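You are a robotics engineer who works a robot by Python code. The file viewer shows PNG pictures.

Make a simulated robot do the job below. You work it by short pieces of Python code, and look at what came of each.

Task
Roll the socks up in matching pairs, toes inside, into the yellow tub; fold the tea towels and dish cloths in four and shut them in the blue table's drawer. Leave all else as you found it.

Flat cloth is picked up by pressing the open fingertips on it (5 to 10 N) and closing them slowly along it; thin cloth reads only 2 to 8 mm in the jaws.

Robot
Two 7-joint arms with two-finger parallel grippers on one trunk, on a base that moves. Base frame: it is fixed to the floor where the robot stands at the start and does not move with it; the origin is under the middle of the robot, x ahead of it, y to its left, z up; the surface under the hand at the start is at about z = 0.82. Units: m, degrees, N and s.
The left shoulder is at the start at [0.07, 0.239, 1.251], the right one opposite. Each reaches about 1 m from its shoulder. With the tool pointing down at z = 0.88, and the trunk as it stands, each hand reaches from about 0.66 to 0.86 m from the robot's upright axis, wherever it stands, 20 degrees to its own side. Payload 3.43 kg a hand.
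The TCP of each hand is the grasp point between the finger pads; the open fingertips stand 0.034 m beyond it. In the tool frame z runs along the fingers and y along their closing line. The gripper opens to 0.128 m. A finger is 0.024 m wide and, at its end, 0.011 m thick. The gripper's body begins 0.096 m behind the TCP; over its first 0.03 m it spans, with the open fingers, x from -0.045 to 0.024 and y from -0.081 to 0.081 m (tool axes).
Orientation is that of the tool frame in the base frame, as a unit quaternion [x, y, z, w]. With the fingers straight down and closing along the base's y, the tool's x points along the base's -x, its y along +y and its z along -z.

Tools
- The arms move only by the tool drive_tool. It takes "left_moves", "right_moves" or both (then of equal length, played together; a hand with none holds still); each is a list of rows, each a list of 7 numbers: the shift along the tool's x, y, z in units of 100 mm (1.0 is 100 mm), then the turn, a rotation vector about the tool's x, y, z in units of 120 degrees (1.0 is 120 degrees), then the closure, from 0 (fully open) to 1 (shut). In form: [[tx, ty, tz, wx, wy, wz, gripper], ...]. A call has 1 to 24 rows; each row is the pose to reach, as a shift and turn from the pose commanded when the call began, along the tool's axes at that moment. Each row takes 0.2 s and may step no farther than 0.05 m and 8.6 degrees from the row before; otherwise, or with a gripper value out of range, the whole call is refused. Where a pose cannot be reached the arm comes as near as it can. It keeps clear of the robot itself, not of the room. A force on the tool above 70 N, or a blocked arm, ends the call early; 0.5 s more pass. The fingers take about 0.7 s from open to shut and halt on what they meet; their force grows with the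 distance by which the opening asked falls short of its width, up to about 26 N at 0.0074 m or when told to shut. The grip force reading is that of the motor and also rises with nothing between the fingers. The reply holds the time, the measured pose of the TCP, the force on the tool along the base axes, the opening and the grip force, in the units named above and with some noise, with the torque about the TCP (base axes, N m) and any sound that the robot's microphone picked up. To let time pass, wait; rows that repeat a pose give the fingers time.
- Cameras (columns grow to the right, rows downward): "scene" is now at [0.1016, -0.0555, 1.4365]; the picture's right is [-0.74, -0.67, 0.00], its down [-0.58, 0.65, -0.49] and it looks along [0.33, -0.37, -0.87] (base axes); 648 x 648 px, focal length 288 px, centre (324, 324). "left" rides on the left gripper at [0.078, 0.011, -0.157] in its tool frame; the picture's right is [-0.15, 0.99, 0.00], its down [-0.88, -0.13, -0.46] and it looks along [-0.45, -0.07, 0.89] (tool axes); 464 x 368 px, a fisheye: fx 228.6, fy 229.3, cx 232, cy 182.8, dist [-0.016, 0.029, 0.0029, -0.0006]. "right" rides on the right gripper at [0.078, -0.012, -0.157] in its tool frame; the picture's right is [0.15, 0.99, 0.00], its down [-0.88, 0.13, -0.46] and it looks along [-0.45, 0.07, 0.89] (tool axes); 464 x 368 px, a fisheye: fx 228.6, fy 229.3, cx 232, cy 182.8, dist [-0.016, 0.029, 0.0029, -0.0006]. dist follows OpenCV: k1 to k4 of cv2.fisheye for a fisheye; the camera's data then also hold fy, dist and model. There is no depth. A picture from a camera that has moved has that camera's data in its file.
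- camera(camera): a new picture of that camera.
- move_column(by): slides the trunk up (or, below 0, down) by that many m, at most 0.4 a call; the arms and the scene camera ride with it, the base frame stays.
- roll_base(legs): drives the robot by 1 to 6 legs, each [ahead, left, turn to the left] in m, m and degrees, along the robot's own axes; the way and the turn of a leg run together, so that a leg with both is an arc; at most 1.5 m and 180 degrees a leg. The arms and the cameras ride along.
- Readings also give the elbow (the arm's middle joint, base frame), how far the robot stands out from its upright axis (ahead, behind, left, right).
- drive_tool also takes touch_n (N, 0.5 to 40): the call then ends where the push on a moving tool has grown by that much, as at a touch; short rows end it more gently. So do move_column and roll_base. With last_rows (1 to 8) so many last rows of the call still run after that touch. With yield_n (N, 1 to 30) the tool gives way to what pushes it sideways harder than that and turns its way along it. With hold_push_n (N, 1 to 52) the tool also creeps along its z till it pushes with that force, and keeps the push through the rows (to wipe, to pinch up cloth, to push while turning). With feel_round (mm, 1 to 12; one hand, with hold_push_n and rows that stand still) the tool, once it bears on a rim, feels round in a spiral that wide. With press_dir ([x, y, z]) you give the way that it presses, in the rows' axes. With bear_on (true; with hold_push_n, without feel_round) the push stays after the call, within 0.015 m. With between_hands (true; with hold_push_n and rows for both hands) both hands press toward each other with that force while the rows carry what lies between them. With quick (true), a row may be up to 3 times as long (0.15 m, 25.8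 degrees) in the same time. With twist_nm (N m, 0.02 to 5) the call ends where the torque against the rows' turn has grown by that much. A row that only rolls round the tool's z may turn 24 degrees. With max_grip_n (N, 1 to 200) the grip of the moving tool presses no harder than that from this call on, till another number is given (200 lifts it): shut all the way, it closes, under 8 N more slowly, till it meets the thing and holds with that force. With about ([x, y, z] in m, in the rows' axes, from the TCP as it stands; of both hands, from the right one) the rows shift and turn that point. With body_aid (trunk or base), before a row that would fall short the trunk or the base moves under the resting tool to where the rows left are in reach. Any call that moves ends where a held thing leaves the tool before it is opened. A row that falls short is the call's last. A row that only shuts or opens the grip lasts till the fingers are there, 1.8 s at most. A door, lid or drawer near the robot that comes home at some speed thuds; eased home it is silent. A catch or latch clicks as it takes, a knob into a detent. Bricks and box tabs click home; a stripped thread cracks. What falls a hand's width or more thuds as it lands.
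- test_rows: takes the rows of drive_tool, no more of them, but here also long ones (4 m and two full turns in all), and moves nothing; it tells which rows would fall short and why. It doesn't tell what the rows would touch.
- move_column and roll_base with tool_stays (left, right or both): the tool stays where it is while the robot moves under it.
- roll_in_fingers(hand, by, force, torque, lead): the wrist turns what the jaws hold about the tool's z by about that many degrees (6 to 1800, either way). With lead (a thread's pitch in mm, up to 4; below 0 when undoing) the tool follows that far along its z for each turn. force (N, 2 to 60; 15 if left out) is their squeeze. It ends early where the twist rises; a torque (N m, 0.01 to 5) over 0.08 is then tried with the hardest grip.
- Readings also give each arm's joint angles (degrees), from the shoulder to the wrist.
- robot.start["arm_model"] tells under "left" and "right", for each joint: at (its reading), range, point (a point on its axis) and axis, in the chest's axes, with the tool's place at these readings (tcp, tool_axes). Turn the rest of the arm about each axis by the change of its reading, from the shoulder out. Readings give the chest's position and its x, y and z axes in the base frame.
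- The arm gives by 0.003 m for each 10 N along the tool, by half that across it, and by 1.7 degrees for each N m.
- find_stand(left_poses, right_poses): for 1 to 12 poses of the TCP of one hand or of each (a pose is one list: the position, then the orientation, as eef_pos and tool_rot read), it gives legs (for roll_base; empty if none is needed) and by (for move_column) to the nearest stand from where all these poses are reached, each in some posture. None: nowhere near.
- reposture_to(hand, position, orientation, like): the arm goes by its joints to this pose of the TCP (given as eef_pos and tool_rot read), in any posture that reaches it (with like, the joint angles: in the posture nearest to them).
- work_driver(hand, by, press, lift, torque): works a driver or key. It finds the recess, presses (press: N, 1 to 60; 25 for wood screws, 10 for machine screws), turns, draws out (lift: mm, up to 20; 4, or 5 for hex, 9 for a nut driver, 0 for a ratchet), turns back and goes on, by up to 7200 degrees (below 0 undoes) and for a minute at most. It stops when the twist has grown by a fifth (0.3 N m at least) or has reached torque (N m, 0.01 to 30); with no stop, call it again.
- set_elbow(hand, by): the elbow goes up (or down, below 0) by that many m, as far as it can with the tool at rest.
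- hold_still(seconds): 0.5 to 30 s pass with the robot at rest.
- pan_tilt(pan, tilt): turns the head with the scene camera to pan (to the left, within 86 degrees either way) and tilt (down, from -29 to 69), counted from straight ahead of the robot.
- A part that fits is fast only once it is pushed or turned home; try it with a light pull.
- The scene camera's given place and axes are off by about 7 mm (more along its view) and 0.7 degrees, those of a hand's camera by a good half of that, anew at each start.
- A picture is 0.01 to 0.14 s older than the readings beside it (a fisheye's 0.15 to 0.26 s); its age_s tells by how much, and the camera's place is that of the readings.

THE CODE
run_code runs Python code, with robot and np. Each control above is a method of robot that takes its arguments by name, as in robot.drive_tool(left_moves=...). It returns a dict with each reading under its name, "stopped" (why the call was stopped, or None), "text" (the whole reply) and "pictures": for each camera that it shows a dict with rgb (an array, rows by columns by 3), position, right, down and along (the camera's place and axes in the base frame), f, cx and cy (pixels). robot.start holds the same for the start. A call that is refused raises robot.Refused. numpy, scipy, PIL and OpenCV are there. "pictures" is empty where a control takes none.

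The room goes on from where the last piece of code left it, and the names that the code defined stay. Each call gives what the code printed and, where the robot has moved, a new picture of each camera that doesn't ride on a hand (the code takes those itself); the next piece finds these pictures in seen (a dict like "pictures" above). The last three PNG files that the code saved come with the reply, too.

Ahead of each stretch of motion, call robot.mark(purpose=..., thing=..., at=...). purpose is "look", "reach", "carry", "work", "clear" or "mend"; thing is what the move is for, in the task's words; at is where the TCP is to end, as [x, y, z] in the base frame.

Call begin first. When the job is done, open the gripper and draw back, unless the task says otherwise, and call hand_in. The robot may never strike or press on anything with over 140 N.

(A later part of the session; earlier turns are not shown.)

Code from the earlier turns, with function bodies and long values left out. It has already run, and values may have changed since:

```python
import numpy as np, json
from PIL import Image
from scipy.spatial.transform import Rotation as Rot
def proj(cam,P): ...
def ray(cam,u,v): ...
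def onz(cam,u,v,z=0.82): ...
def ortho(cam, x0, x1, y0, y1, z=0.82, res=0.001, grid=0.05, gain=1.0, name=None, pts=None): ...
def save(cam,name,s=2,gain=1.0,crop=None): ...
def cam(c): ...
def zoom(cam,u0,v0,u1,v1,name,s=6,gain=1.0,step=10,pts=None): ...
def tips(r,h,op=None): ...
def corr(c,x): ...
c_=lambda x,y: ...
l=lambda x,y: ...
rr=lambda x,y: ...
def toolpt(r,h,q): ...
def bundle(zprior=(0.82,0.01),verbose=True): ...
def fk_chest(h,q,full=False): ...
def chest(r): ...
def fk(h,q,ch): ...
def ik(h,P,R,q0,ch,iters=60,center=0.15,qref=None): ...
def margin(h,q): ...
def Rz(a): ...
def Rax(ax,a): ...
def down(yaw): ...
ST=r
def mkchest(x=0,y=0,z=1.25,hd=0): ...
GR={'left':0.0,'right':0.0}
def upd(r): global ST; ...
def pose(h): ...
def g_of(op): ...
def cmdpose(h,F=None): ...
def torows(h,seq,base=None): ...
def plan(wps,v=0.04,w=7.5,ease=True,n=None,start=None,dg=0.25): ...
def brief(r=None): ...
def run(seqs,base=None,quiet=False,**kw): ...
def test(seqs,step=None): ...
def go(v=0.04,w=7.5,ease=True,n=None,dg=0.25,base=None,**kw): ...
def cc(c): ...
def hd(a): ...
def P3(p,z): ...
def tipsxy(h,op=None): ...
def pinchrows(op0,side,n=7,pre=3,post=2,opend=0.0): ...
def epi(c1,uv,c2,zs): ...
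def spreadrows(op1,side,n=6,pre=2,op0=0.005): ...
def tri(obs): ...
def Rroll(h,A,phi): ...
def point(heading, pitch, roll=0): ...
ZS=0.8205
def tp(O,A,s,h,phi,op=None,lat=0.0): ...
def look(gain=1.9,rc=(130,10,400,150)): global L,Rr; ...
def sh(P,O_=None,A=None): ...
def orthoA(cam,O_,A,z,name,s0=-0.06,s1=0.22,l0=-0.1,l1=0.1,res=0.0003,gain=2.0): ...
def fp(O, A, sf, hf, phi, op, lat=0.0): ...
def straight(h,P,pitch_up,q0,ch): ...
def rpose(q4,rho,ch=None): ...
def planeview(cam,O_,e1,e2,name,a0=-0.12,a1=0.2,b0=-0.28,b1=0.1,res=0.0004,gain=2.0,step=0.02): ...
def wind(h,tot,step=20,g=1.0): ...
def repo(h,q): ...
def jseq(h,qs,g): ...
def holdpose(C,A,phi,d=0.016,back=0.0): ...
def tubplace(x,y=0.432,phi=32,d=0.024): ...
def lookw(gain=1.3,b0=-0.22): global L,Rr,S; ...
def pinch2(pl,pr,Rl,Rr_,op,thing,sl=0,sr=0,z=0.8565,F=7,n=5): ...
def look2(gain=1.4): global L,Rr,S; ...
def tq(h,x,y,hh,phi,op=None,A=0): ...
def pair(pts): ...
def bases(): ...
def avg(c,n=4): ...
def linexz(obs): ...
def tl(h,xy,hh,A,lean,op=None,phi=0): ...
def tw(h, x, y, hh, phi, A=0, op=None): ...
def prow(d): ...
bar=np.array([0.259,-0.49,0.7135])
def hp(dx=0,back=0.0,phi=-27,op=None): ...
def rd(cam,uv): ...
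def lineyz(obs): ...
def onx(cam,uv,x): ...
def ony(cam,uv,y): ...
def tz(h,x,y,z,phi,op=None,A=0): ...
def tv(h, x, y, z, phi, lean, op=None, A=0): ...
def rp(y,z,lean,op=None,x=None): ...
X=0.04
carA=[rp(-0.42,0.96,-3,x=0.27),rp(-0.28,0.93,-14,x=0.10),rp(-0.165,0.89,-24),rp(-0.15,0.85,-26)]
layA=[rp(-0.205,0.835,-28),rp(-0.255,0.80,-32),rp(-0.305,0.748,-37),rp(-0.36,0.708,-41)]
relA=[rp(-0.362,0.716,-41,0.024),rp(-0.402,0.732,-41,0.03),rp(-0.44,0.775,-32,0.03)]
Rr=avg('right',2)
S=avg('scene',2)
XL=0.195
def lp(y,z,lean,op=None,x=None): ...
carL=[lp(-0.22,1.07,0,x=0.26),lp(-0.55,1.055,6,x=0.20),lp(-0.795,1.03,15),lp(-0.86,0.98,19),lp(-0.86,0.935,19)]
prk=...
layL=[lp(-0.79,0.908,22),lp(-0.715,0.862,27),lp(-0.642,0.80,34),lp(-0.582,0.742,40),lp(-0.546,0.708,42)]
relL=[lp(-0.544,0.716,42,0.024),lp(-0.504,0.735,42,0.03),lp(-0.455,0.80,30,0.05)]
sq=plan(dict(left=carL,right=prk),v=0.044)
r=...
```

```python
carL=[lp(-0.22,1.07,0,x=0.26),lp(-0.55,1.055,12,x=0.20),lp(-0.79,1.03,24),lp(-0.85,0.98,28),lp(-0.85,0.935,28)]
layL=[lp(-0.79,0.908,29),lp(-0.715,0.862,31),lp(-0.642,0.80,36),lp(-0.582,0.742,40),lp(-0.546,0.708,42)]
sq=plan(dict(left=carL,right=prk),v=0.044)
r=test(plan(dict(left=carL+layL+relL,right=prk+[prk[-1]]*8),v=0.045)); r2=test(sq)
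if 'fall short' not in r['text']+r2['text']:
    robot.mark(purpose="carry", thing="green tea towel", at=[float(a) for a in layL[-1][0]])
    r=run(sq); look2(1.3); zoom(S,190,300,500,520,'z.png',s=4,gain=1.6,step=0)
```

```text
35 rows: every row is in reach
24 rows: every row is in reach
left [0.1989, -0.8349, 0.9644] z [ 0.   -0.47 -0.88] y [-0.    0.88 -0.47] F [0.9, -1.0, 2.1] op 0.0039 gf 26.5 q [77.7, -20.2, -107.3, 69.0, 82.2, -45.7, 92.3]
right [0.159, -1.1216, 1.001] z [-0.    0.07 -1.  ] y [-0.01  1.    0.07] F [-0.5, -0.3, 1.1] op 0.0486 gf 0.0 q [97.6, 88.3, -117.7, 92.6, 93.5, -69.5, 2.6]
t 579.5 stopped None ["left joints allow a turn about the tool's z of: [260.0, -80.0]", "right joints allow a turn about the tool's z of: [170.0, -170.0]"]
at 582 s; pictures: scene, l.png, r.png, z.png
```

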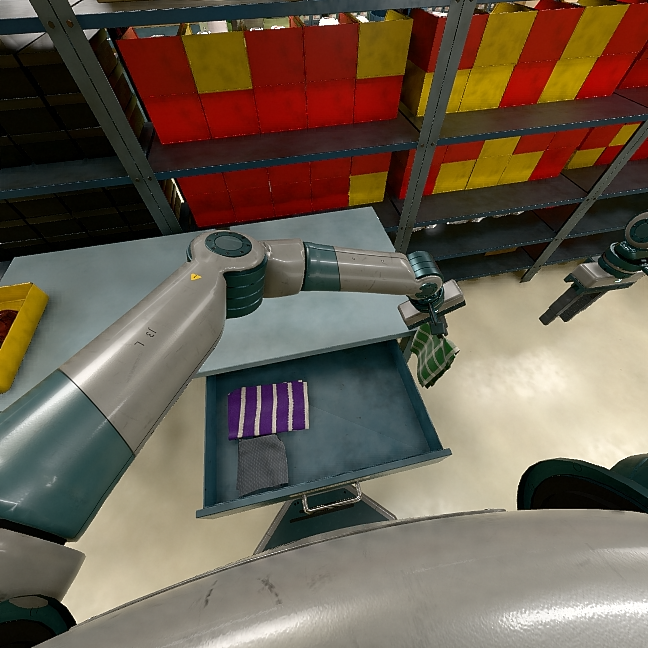

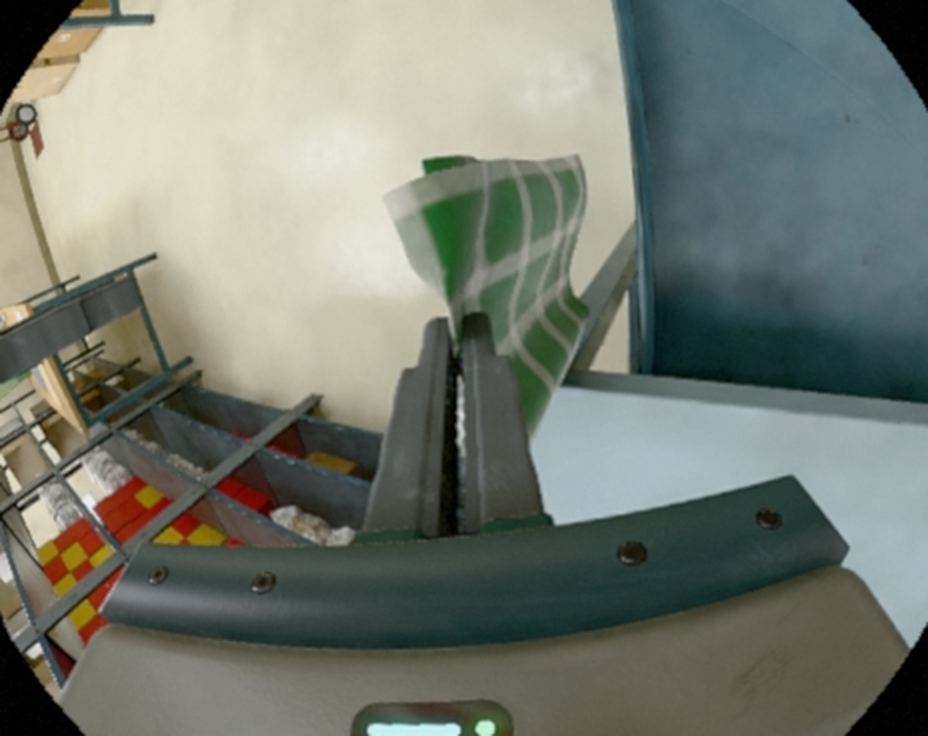

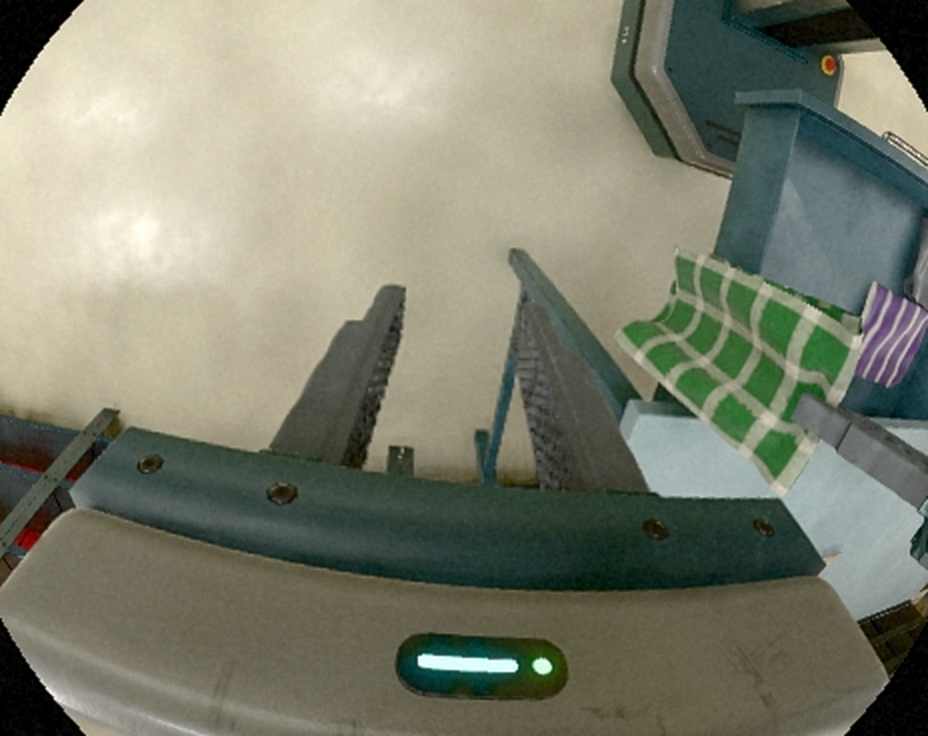

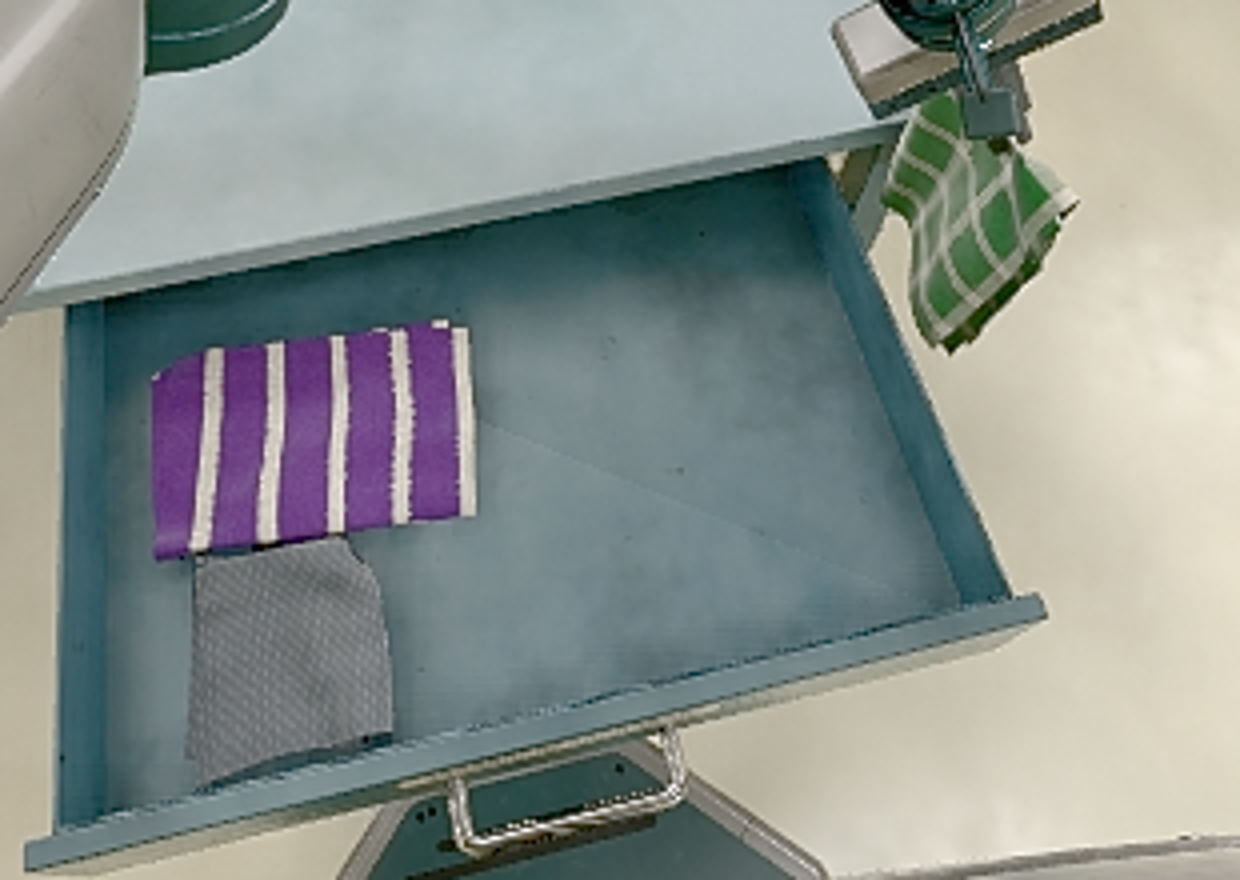

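```python
r=run(plan(dict(left=layL),v=0.022))
L=avg('left',2); S=avg('scene',2); Rr=avg('right',2); save(L,'l.png',gain=1.4); zoom(S,260,320,460,480,'z.png',s=5,gain=1.6,step=0); zoom(Rr,340,40,464,230,'z1.png',s=5,gain=1.5,step=0)
```

```text
left [0.1964, -0.5224, 0.734] z [ 0.01 -0.67 -0.74] y [ 0.    0.74 -0.67] F [1.4, -1.9, 2.9] op 0.0039 gf 26.4 q [63.9, 14.3, -130.0, 82.0, 66.9, -2.3, 84.0]
right [0.1588, -1.1217, 1.0008] z [-0.    0.07 -1.  ] y [-0.01  1.    0.07] F [-0.1, -0.3, 0.4] op 0.0486 gf 0.0 q [97.5, 88.3, -117.8, 92.2, 93.7, -69.3, 2.3]
t 586.3 stopped None ["left joints allow a turn about the tool's z of: [360.0, -120.0]"]
at 586 s; pictures: scene, l.png, z.png, z1.png
```

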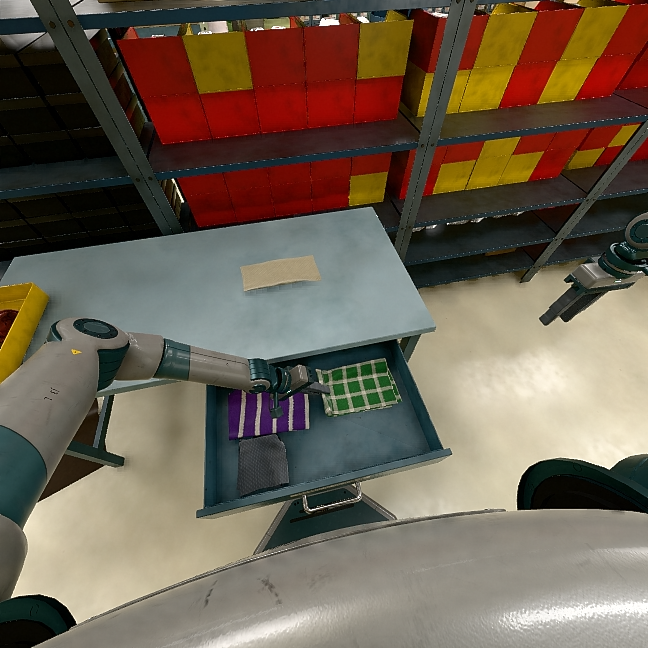

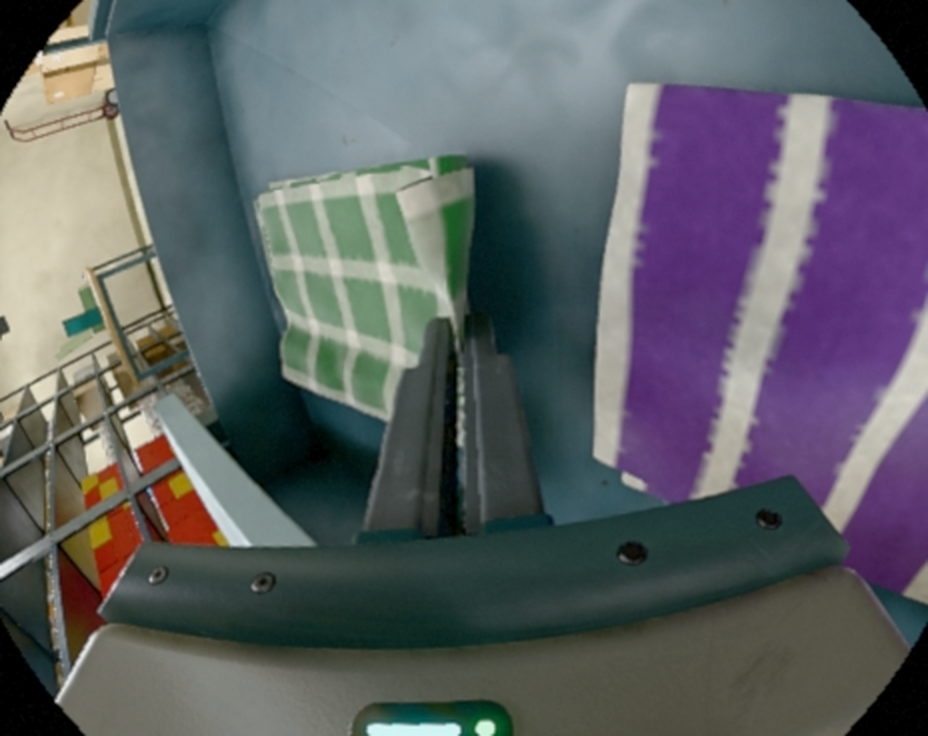

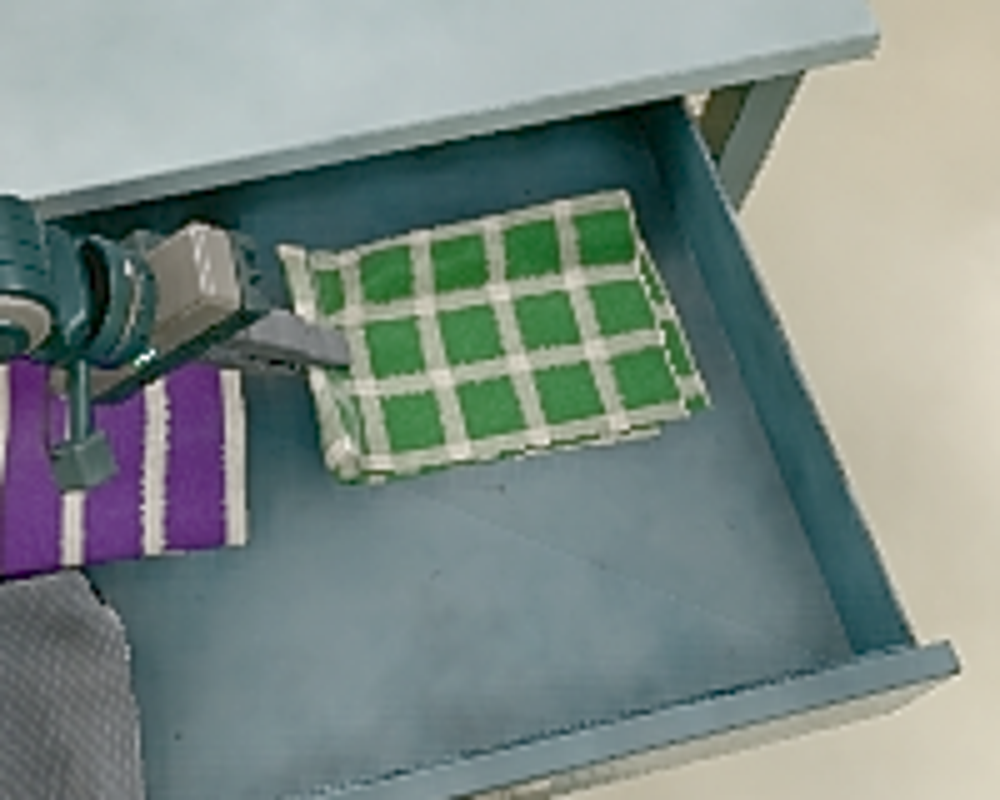

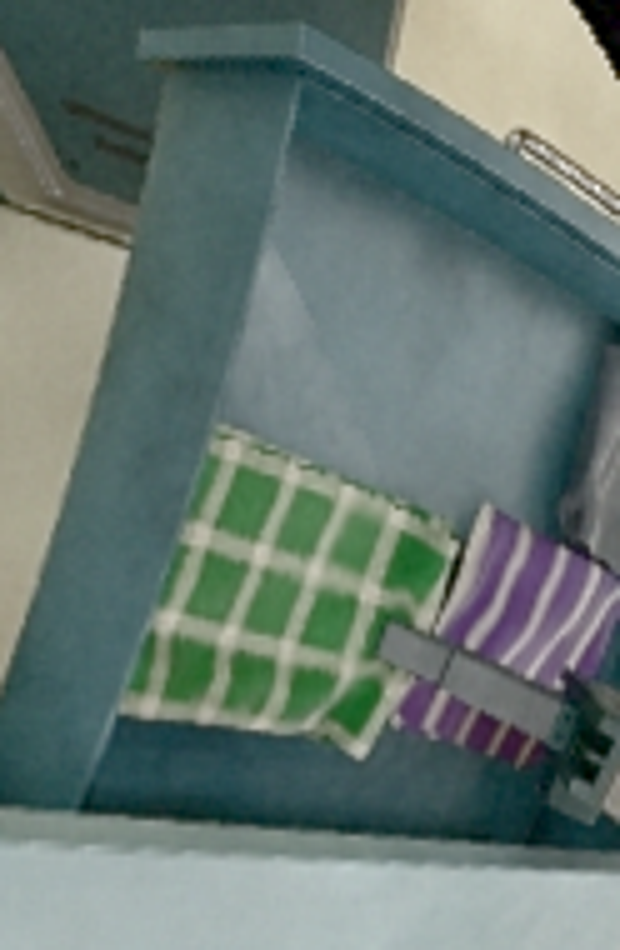

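```python
robot.mark(purpose="clear", thing="green tea towel", at=[float(a) for a in relL[-1][0]])
r=run(plan(dict(left=relL),v=0.022,dg=0.08),quiet=True); print(r['stopped'],r['left_ft_force'])
L=avg('left',2); save(L,'l.png',gain=1.4)
S=avg('scene',2); zoom(S,260,320,460,480,'z.png',s=5,gain=1.6,step=0); brief()
```

```text
None [0.6, -2.0, 2.4]
left [0.1944, -0.4385, 0.8282] z [-0.   -0.5  -0.87] y [-0.    0.87 -0.5 ] F [0.6, -2.0, 2.4] op 0.0507 gf 0.0 q [75.0, 26.1, -126.0, 103.7, 60.2, -24.0, 92.3]
right [0.1587, -1.1216, 1.0009] z [-0.    0.07 -1.  ] y [-0.01  1.    0.07] F [-0.6, -0.6, 0.3] op 0.0486 gf 0.0 q [97.5, 88.3, -117.7, 92.2, 93.8, -69.4, 2.2]
t 589.9 stopped None ["left joints allow a turn about the tool's z of: [320.0, -150.0]"]
at 590 s; pictures: scene, l.png, z.png
```

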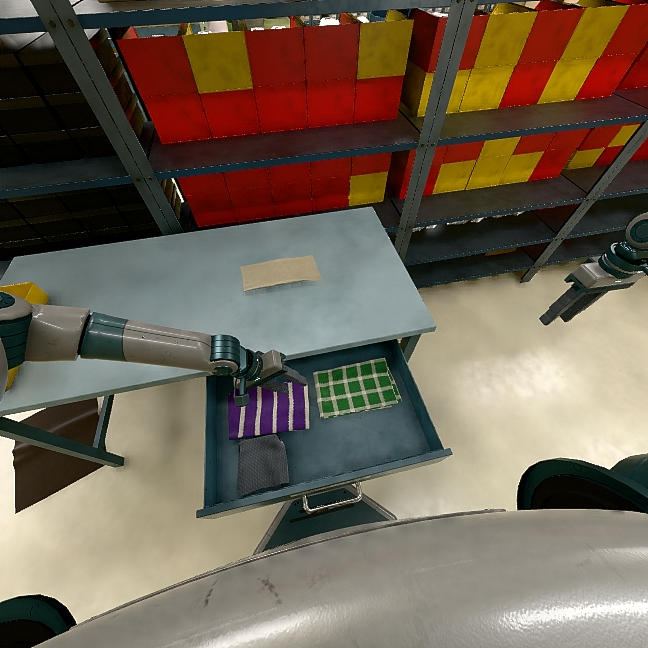

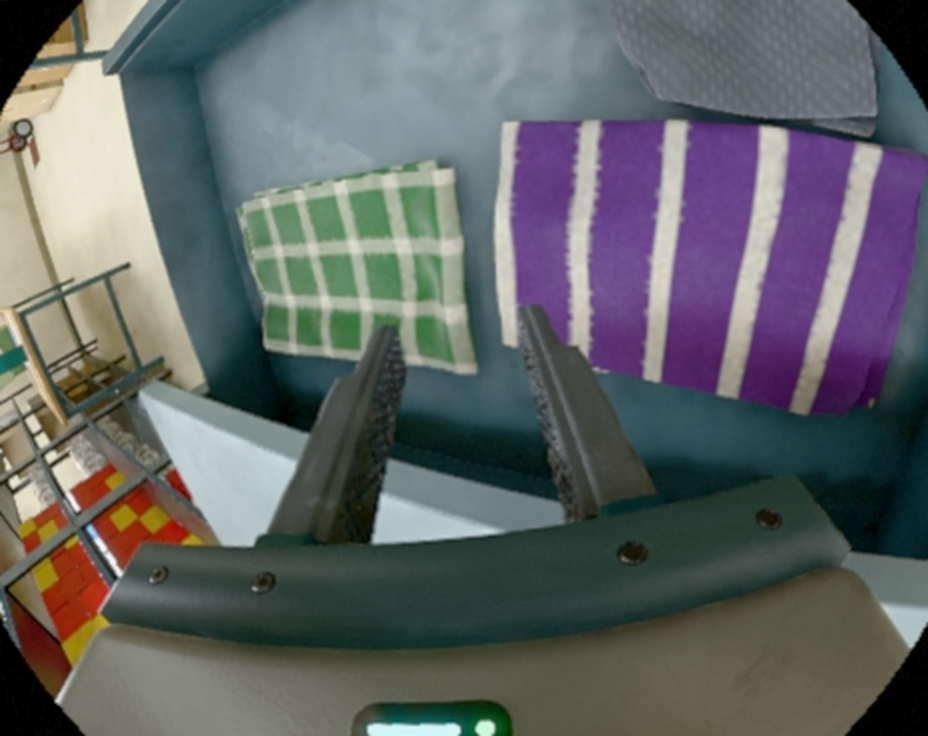

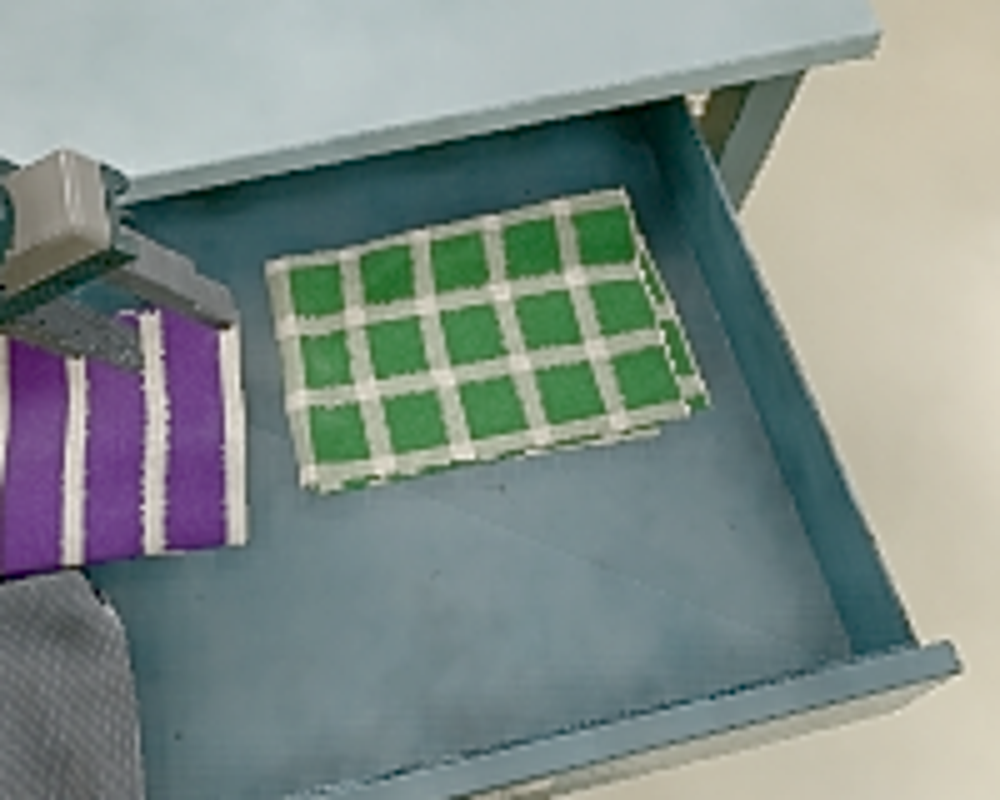

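```python
import inspect
print(brief())
```

```text
left [0.1944, -0.4385, 0.8282] z [-0.   -0.5  -0.87] y [-0.    0.87 -0.5 ] F [0.6, -2.0, 2.4] op 0.0507 gf 0.0 q [75.0, 26.1, -126.0, 103.7, 60.2, -24.0, 92.3]
right [0.1587, -1.1216, 1.0009] z [-0.    0.07 -1.  ] y [-0.01  1.    0.07] F [-0.6, -0.6, 0.3] op 0.0486 gf 0.0 q [97.5, 88.3, -117.7, 92.2, 93.8, -69.4, 2.2]
t 589.9 stopped None ["left joints allow a turn about the tool's z of: [320.0, -150.0]"]
None
at 590 s; pictures: none, as the robot has not moved
```

```python
s=avg('scene',4); l=avg('left',3)
save(s['rgb'],'s.png') if False else Image.fromarray(s['rgb']).resize((972,972),Image.BICUBIC).save('s.png')
ortho(s,-0.15,0.95,-0.95,-0.1,z=0.82,res=0.001,gain=1.2,name='o.png')
Image.fromarray(l['rgb']).resize((928,736),Image.BICUBIC).save('l.png')
print(ST.keys()); print(GR, X, XL, ZS, bar)
```

```text
dict_keys(['stopped', 'text', 'time_s', 'left_eef_pos', 'left_tool_rot', 'left_ft_force', 'left_wrist_torque', 'left_opening', 'left_grasp_force', 'left_joint angles', 'left_elbow', 'right_eef_pos', 'right_tool_rot', 'right_ft_force', 'right_wrist_torque', 'right_opening', 'right_grasp_force', 'right_joint angles', 'right_elbow', "left joints allow a turn about the tool's z of", 'trunk travel left (down, up)', 'robot x, y, heading', 'stands out', 'chest position', 'chest axes', 'head pan, tilt', 'pictures'])
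{'left': 0.609375, 'right': 0.609375} 0.04 0.195 0.8205 [ 0.259  -0.49    0.7135]
at 590 s; pictures: s.png, o.png, l.png
```

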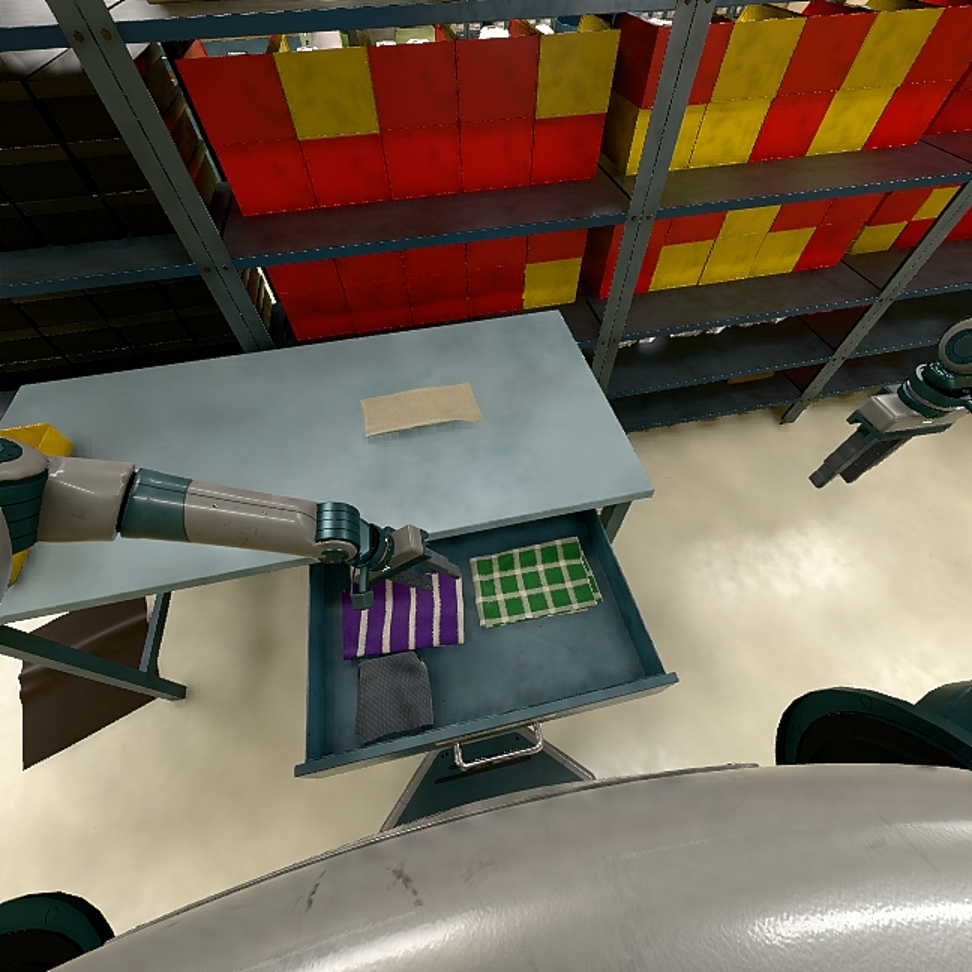

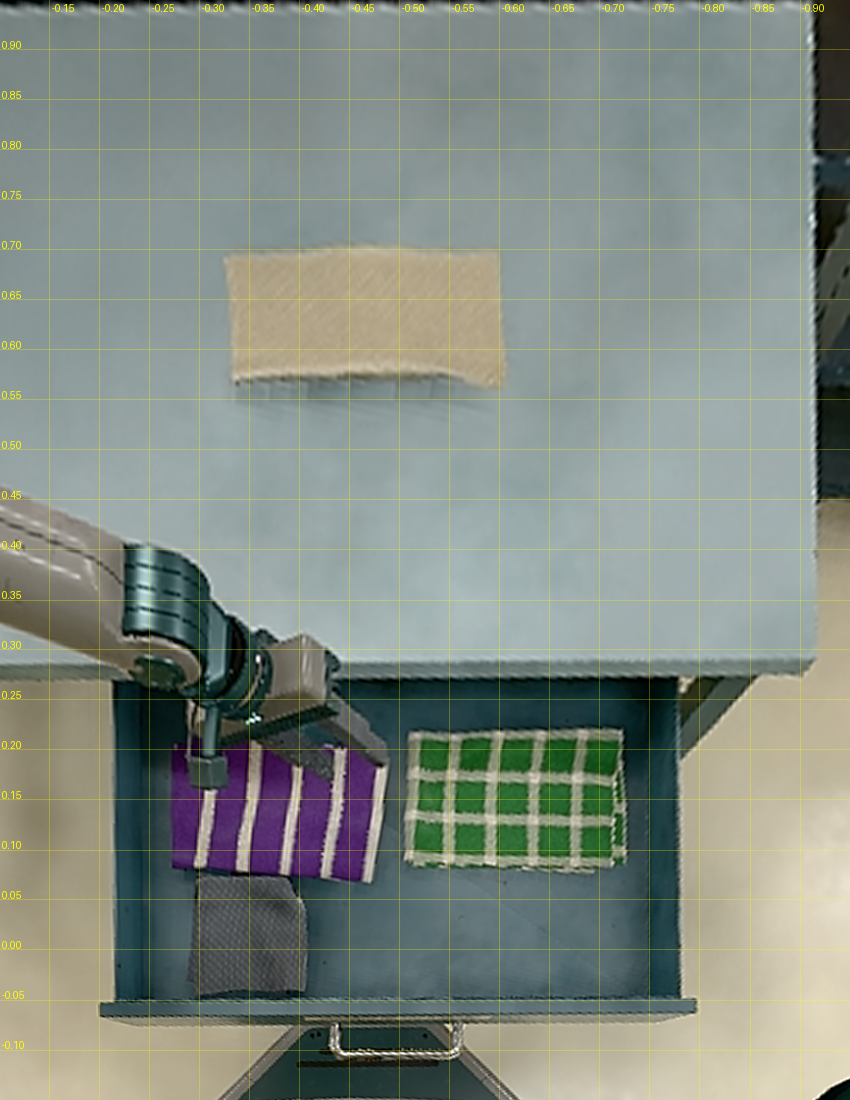

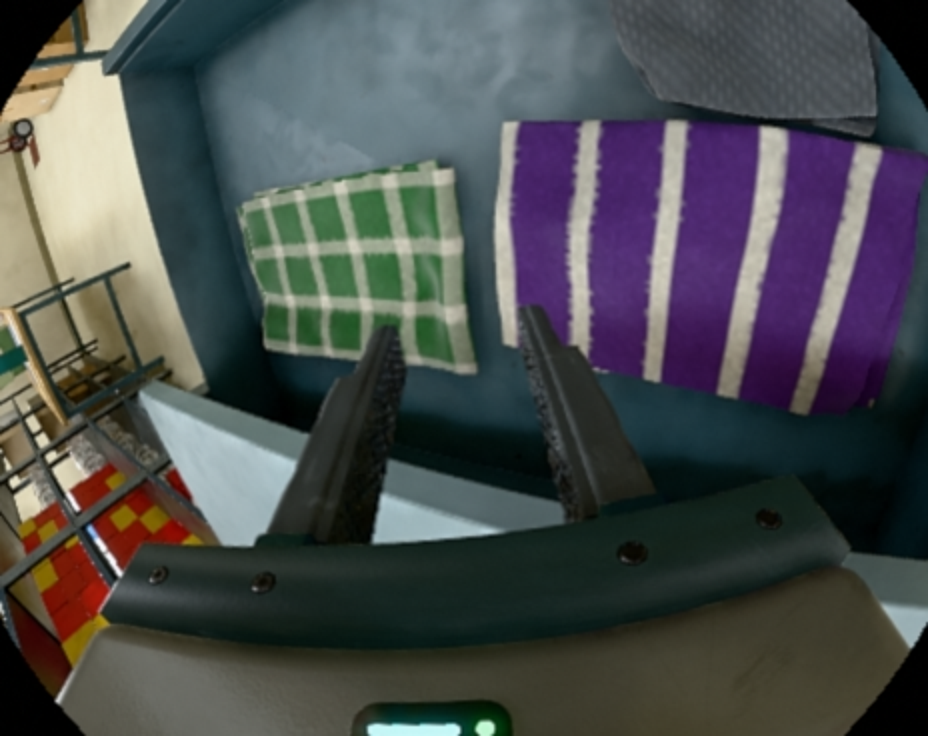

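```python
print(ST['stands out'],ST['robot x, y, heading'],ST['chest position'],ST['trunk travel left (down, up)'])
Rl=Rroll('left',90,0)
q=Rot.from_matrix(Rl).as_quat()
r=robot.find_stand(left_poses=[[0.635,-0.465,0.8575,*q],[0.635,-0.465,0.99,*q]]); print(r['text'])
# lay path test from here
lay=[lp(-0.5,0.95,5,0.0,x=0.1),lp(-0.83,0.89,28,0,x=0.04),lp(-0.845,0.85,30,0,x=0.04),lp(-0.79,0.835,31,0,x=0.04),lp(-0.74,0.80,34,0,x=0.04),lp(-0.69,0.748,38,0,x=0.04),lp(-0.635,0.708,41,0,x=0.04),lp(-0.633,0.716,41,0.024,x=0.04),lp(-0.593,0.732,41,0.03,x=0.04),lp(-0.555,0.775,32,0.03,x=0.04)]
sq=plan(dict(left=lay),v=0.04); r=test(sq)
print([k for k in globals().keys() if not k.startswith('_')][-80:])
```

```text
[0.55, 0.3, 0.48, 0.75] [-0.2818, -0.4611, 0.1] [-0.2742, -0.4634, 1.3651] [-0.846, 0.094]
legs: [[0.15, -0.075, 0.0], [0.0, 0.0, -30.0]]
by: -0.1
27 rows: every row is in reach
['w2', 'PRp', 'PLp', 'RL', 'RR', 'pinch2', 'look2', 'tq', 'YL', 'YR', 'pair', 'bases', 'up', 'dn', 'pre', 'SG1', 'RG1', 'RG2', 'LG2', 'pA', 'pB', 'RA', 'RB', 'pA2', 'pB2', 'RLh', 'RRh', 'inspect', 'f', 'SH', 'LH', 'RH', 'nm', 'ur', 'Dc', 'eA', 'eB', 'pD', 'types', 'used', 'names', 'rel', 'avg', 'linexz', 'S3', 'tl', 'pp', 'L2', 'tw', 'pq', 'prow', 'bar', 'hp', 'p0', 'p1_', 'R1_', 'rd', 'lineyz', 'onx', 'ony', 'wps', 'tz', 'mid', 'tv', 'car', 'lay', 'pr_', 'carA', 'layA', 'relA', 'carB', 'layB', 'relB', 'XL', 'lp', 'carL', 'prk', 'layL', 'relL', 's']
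at 590 s; pictures: scene
```

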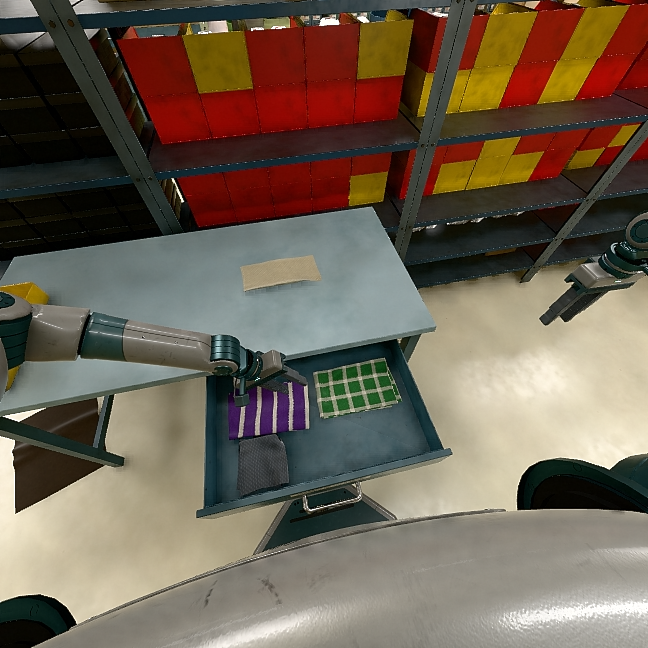

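```python
r_=avg('right',3)
Image.fromarray(r_['rgb']).resize((928,736),Image.BICUBIC).save('r.png')
print(r_['position'],r_['along'])
print(bases if not callable(bases) else 'fn')
print(carL, layL[:1])
print(robot.start['text'][:3000])
```

```text
[ 0.08675544 -1.14337594  1.15256112] [ 0.45570058  0.13724827 -0.87948843]
fn
[(array([ 0.26 , -0.22 ,  1.104]), array([[-1.,  0.,  0.],
       [ 0.,  1.,  0.],
       [ 0.,  0., -1.]]), None), (array([ 0.2       , -0.542931  ,  1.08825702]), array([[-1.        ,  0.        ,  0.        ],
       [ 0.        ,  0.9781476 , -0.20791169],
       [ 0.        , -0.20791169, -0.9781476 ]]), None), (array([ 0.195     , -0.77617095,  1.06106055]), array([[-1.        ,  0.        ,  0.        ],
       [ 0.        ,  0.91354546, -0.40673664],
       [ 0.        , -0.40673664, -0.91354546]]), None), (array([ 0.195     , -0.83403797,  1.01002022]), array([[-1.        ,  0.        ,  0.        ],
       [ 0.        ,  0.88294759, -0.46947156],
       [ 0.        , -0.46947156, -0.88294759]]), None), (array([ 0.195     , -0.83403797,  0.96502022]), array([[-1.        ,  0.        ,  0.        ],
       [ 0.        ,  0.88294759, -0.46947156],
       [ 0.        , -0.46947156, -0.88294759]]), None)] [(array([ 0.195     , -0.77351647,  0.93773707]), array([[-1.        ,  0.        ,  0.        ],
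       [ 0.        ,  0.87461971, -0.48480962],
       [ 0.        , -0.48480962, -0.87461971]]), None)]
time_s: 0.0
left_eef_pos: [0.5721, -0.0841, 0.8848]
left_tool_rot: [0.0, 1.0, 0.0, 0.0]
left_ft_force: [0.0, 0.0, 0.0]
left_wrist_torque: [0.0, 0.0, 0.0]
left_opening: 0.1281
left_grasp_force: 0.0
left_joint angles: [66.7, 4.2, -77.4, 86.1, 65.7, -98.2, 77.5]
left_elbow: [0.467, 0.239, 1.087]
right_eef_pos: [0.312, -0.4182, 0.9238]
right_tool_rot: [0.0, 1.0, 0.001, -0.002]
right_ft_force: [0.0, 0.0, 0.0]
right_wrist_torque: [0.0, 0.0, 0.0]
right_opening: 0.1281
right_grasp_force: 0.2
right_joint angles: [5.4, 91.1, -26.4, 144.1, -106.7, 77.0, -124.2]
right_elbow: [0.1, -0.668, 1.247]
trunk travel left (down, up): [-0.731, 0.209]
robot x, y, heading: [0.0026, 0.0008, 0.3]
stands out: [0.62, 0.3, 0.31, 0.74]
chest position: [0.0039, -0.0027, 1.2503]
chest axes: [[1.0, 0.0, -0.0032], [0.0, 1.0, 0.0021], [0.0032, -0.0021, 1.0]]
head pan, tilt: [-48.1, 60.2]
at 590 s; pictures: r.png
```

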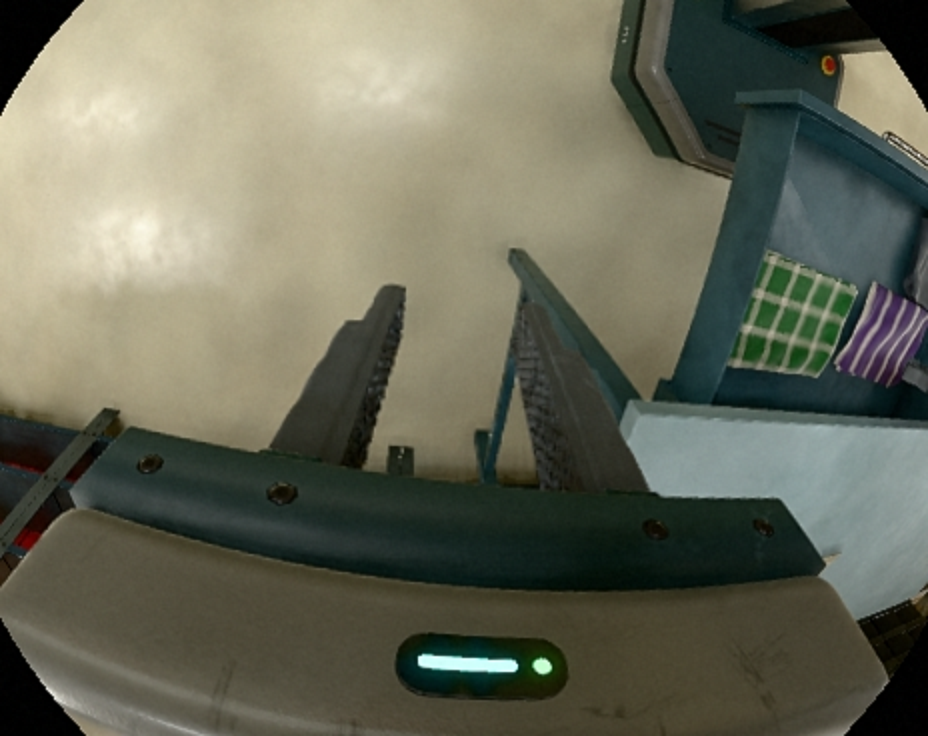

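```python
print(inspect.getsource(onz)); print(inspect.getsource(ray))
for z in (0.15,0.2,0.25,0.3):
    print(z,[np.round(onz(r_,u/2,v/2,z),3) for u,v in [(725,20),(800,55),(828,65),(735,165),(680,140),(640,70)]])
for y in (-0.36,-0.46,-0.56):
    print(y,[np.round(ony(r_,u/2,v/2,y),3) for u,v in [(725,20),(800,52),(880,50)]])
```

```text
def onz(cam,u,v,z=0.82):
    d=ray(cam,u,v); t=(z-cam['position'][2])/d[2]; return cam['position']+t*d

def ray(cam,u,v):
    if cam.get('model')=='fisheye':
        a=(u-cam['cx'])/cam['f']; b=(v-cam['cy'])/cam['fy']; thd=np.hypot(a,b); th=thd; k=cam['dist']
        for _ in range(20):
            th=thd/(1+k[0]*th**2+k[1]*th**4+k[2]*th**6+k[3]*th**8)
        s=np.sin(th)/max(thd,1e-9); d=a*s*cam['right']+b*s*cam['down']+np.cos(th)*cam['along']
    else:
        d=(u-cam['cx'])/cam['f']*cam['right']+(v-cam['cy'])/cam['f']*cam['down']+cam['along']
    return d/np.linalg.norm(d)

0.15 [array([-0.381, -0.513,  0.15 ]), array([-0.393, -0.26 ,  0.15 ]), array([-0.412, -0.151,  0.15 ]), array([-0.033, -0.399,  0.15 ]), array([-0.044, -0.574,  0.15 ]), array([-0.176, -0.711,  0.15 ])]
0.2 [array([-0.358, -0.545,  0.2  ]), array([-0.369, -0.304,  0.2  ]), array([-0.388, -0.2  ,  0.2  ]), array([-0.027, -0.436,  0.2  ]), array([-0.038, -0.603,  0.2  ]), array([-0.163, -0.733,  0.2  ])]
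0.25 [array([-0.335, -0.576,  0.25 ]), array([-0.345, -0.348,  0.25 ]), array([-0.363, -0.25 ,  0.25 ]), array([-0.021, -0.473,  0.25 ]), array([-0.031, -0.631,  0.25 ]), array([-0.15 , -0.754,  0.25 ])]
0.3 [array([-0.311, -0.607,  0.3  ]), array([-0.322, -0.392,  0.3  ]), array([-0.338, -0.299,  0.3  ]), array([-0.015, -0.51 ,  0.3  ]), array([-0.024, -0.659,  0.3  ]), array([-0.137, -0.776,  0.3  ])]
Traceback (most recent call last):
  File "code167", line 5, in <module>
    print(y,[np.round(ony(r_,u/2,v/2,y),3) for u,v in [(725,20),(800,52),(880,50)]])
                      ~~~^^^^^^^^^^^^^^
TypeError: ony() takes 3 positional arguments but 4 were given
at 590 s; pictures: none, as the robot has not moved
```

```python
for d in (0.15,0.17,0.19):
    x=0.635-d
    w=[lp(-0.46,0.90,18,0.07,x=0.21),lp(-0.465,0.93,6,0.09,x=0.32),lp(-0.465,0.90,0,0.09,x=x),lp(-0.465,0.812,0,0.09,x=x),lp(-0.465,0.96,0,0.0,x=x)]
    print(d); r=test(plan(dict(left=w),v=0.04))
```

```text
0.15
23 rows: left hand would fall short: row 16, 17, 18, 19, 20 (row 16: the arm is stretched; short by 0.025 m and 0.0 degrees; another posture of the arm reaches the last pose; with body_aid the robot looks for a place from which the rows are in reach)
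0.17
23 rows: every row is in reach
0.19
22 rows: every row is in reach
at 590 s; pictures: scene
```

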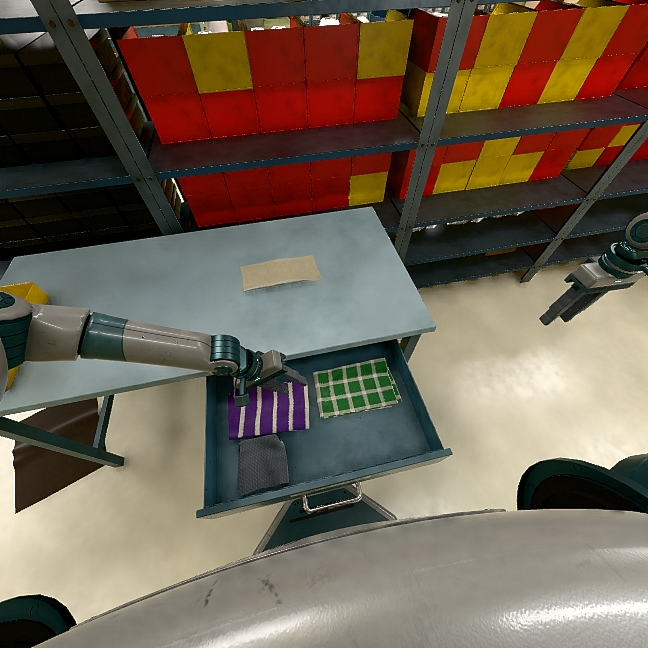

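```python
robot.mark(purpose="reach", thing="beige dish cloth", at=[0.633,-0.465,0.924])
w=[lp(-0.46,0.885,20,0.065,x=0.205),lp(-0.465,0.915,8,0.085,x=0.31),lp(-0.465,0.89,0,0.09,x=0.443)]
r=run(plan(dict(left=w),v=0.04))
r=upd(robot.roll_base(legs=[[0.19,0,0]])); brief(r); print(ST['robot x, y, heading'])
l=avg('left',4); s=avg('scene',3)
p,_=pose('left')
ortho(l,0.50,0.78,-0.66,-0.27,z=0.824,res=0.0005,grid=0.025,name='o.png',pts=[p,p+[0,0.045,0],p-[0,0.045,0]])
Image.fromarray(l['rgb']).resize((928,736),Image.BICUBIC).save('l.png')
```

```text
left [0.4425, -0.4656, 0.9247] z [-0.   -0.01 -1.  ] y [ 0.01  1.   -0.01] F [0.3, -1.1, -0.1] op 0.0897 gf 0.1 q [83.2, -0.4, -117.9, 50.2, 103.4, -64.0, 48.6]
right [0.1586, -1.1213, 1.0012] z [-0.    0.07 -1.  ] y [-0.01  1.    0.07] F [0.3, 0.3, 0.1] op 0.0486 gf 0.1 q [97.3, 88.3, -117.9, 92.4, 93.6, -68.9, 2.4]
t 592.4 stopped None ["left joints allow a turn about the tool's z of: [220.0, -130.0]"]
left [0.6416, -0.4667, 0.923] z [-0. -0. -1.] y [ 0.01  1.   -0.  ] F [0.2, -1.1, -0.1] op 0.0897 gf 0.1 q [83.1, -0.4, -118.0, 50.2, 103.3, -63.9, 48.8]
right [0.3573, -1.1217, 1.0005] z [-0.01  0.08 -1.  ] y [-0.01  1.    0.08] F [-0.1, 0.1, 0.7] op 0.0486 gf 0.0 q [97.3, 88.0, -117.9, 92.0, 94.0, -69.2, 2.2]
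t 594.7 stopped None []
[-0.0809, -0.4603, 0.1]
at 595 s; pictures: scene, o.png, l.png
```

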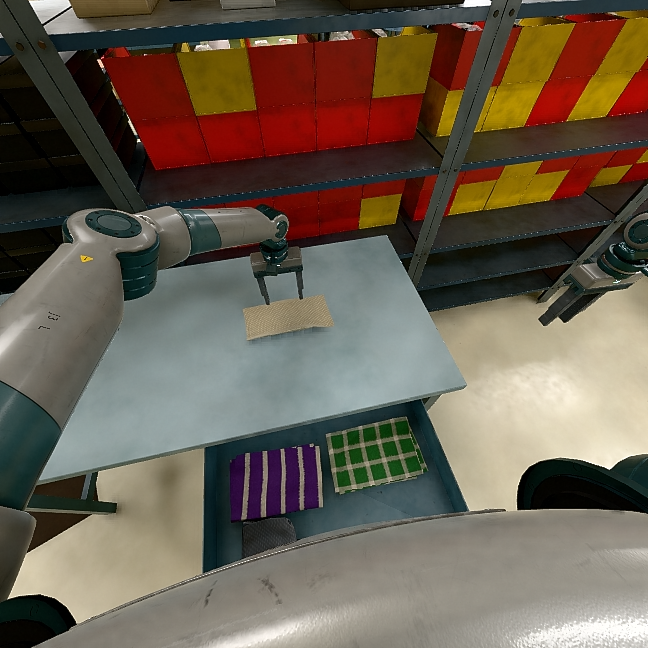

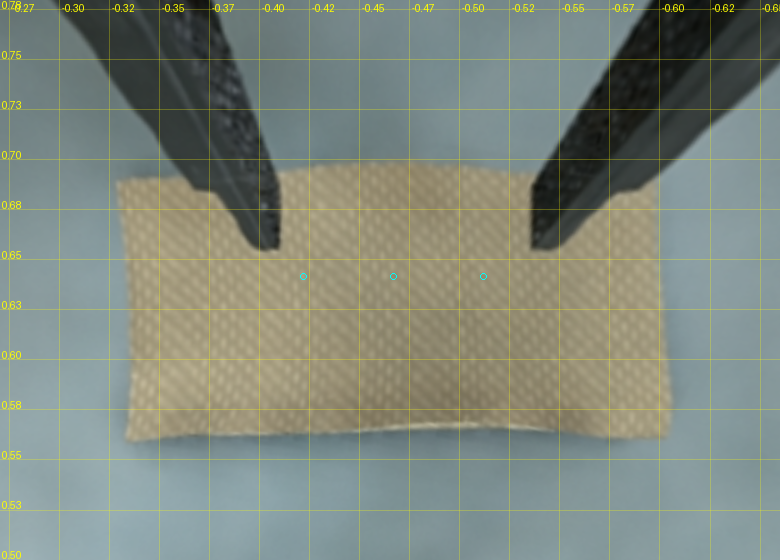

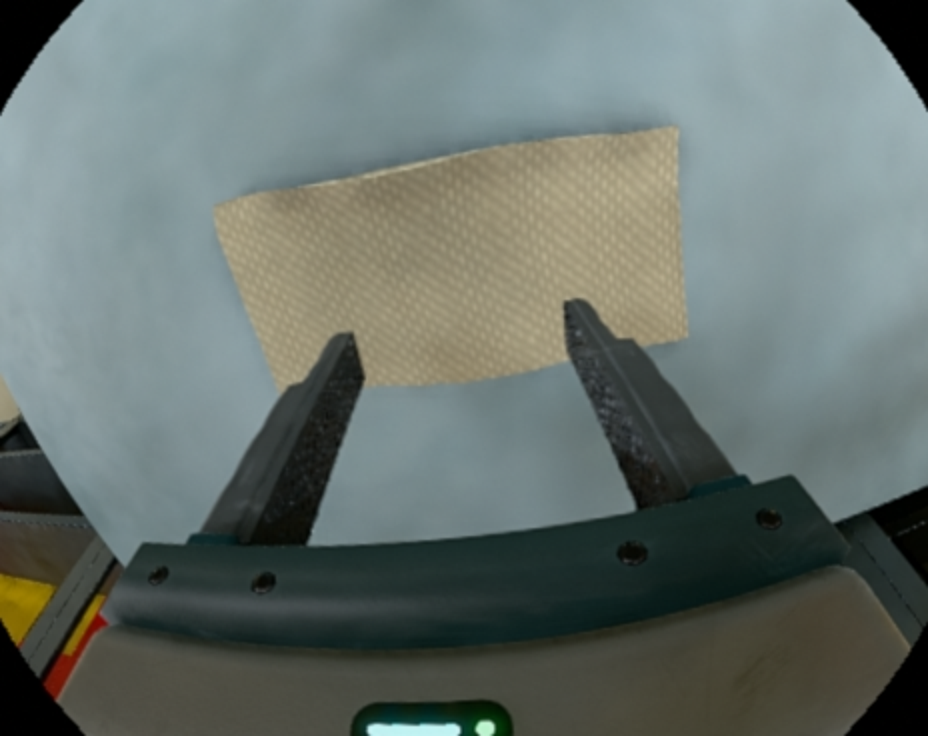

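```python
Rl=Rroll('left',90,0)
c=np.array([0.629,-0.467])
robot.mark(purpose="reach", thing="beige dish cloth", at=[c[0],c[1],0.8575])
run(plan(dict(left=[(np.r_[c,0.872],Rl,0.09),(np.r_[c,0.8575],Rl,0.09)]),v=0.022),quiet=True)
robot.mark(purpose="work", thing="beige dish cloth", at=[c[0],c[1],0.855])
r=upd(robot.drive_tool(left_moves=pinchrows(0.09,0,n=11,pre=3),hold_push_n=10)); GR['left']=1.; brief(r)
l=avg('left',3)
Image.fromarray(l['rgb']).resize((928,736),Image.BICUBIC).save('l.png')
ortho(l,0.50,0.78,-0.66,-0.27,z=0.824,res=0.0005,grid=0.025,name='o.png')
```

```text
left [0.6286, -0.4677, 0.8559] z [ 0.  0. -1.] y [-0.  1.  0.] F [0.8, -0.3, 9.1] op 0.0075 gf 3.6 q [75.8, -2.5, -117.2, 44.0, 99.0, -61.2, 47.6]
right [0.3554, -1.1218, 1.0015] z [-0.    0.08 -1.  ] y [-0.01  1.    0.08] F [-0.8, -0.1, 0.9] op 0.0486 gf 0.1 q [97.3, 88.0, -118.0, 91.9, 94.1, -69.1, 2.2]
t 605.1 stopped None ['left_mean force: [0.42, -0.43, 9.52]', 'right_mean force: [-0.58, -0.12, 1.01]', "left joints allow a turn about the tool's z of: [210.0, -130.0]"]
at 605 s; pictures: scene, l.png, o.png
```

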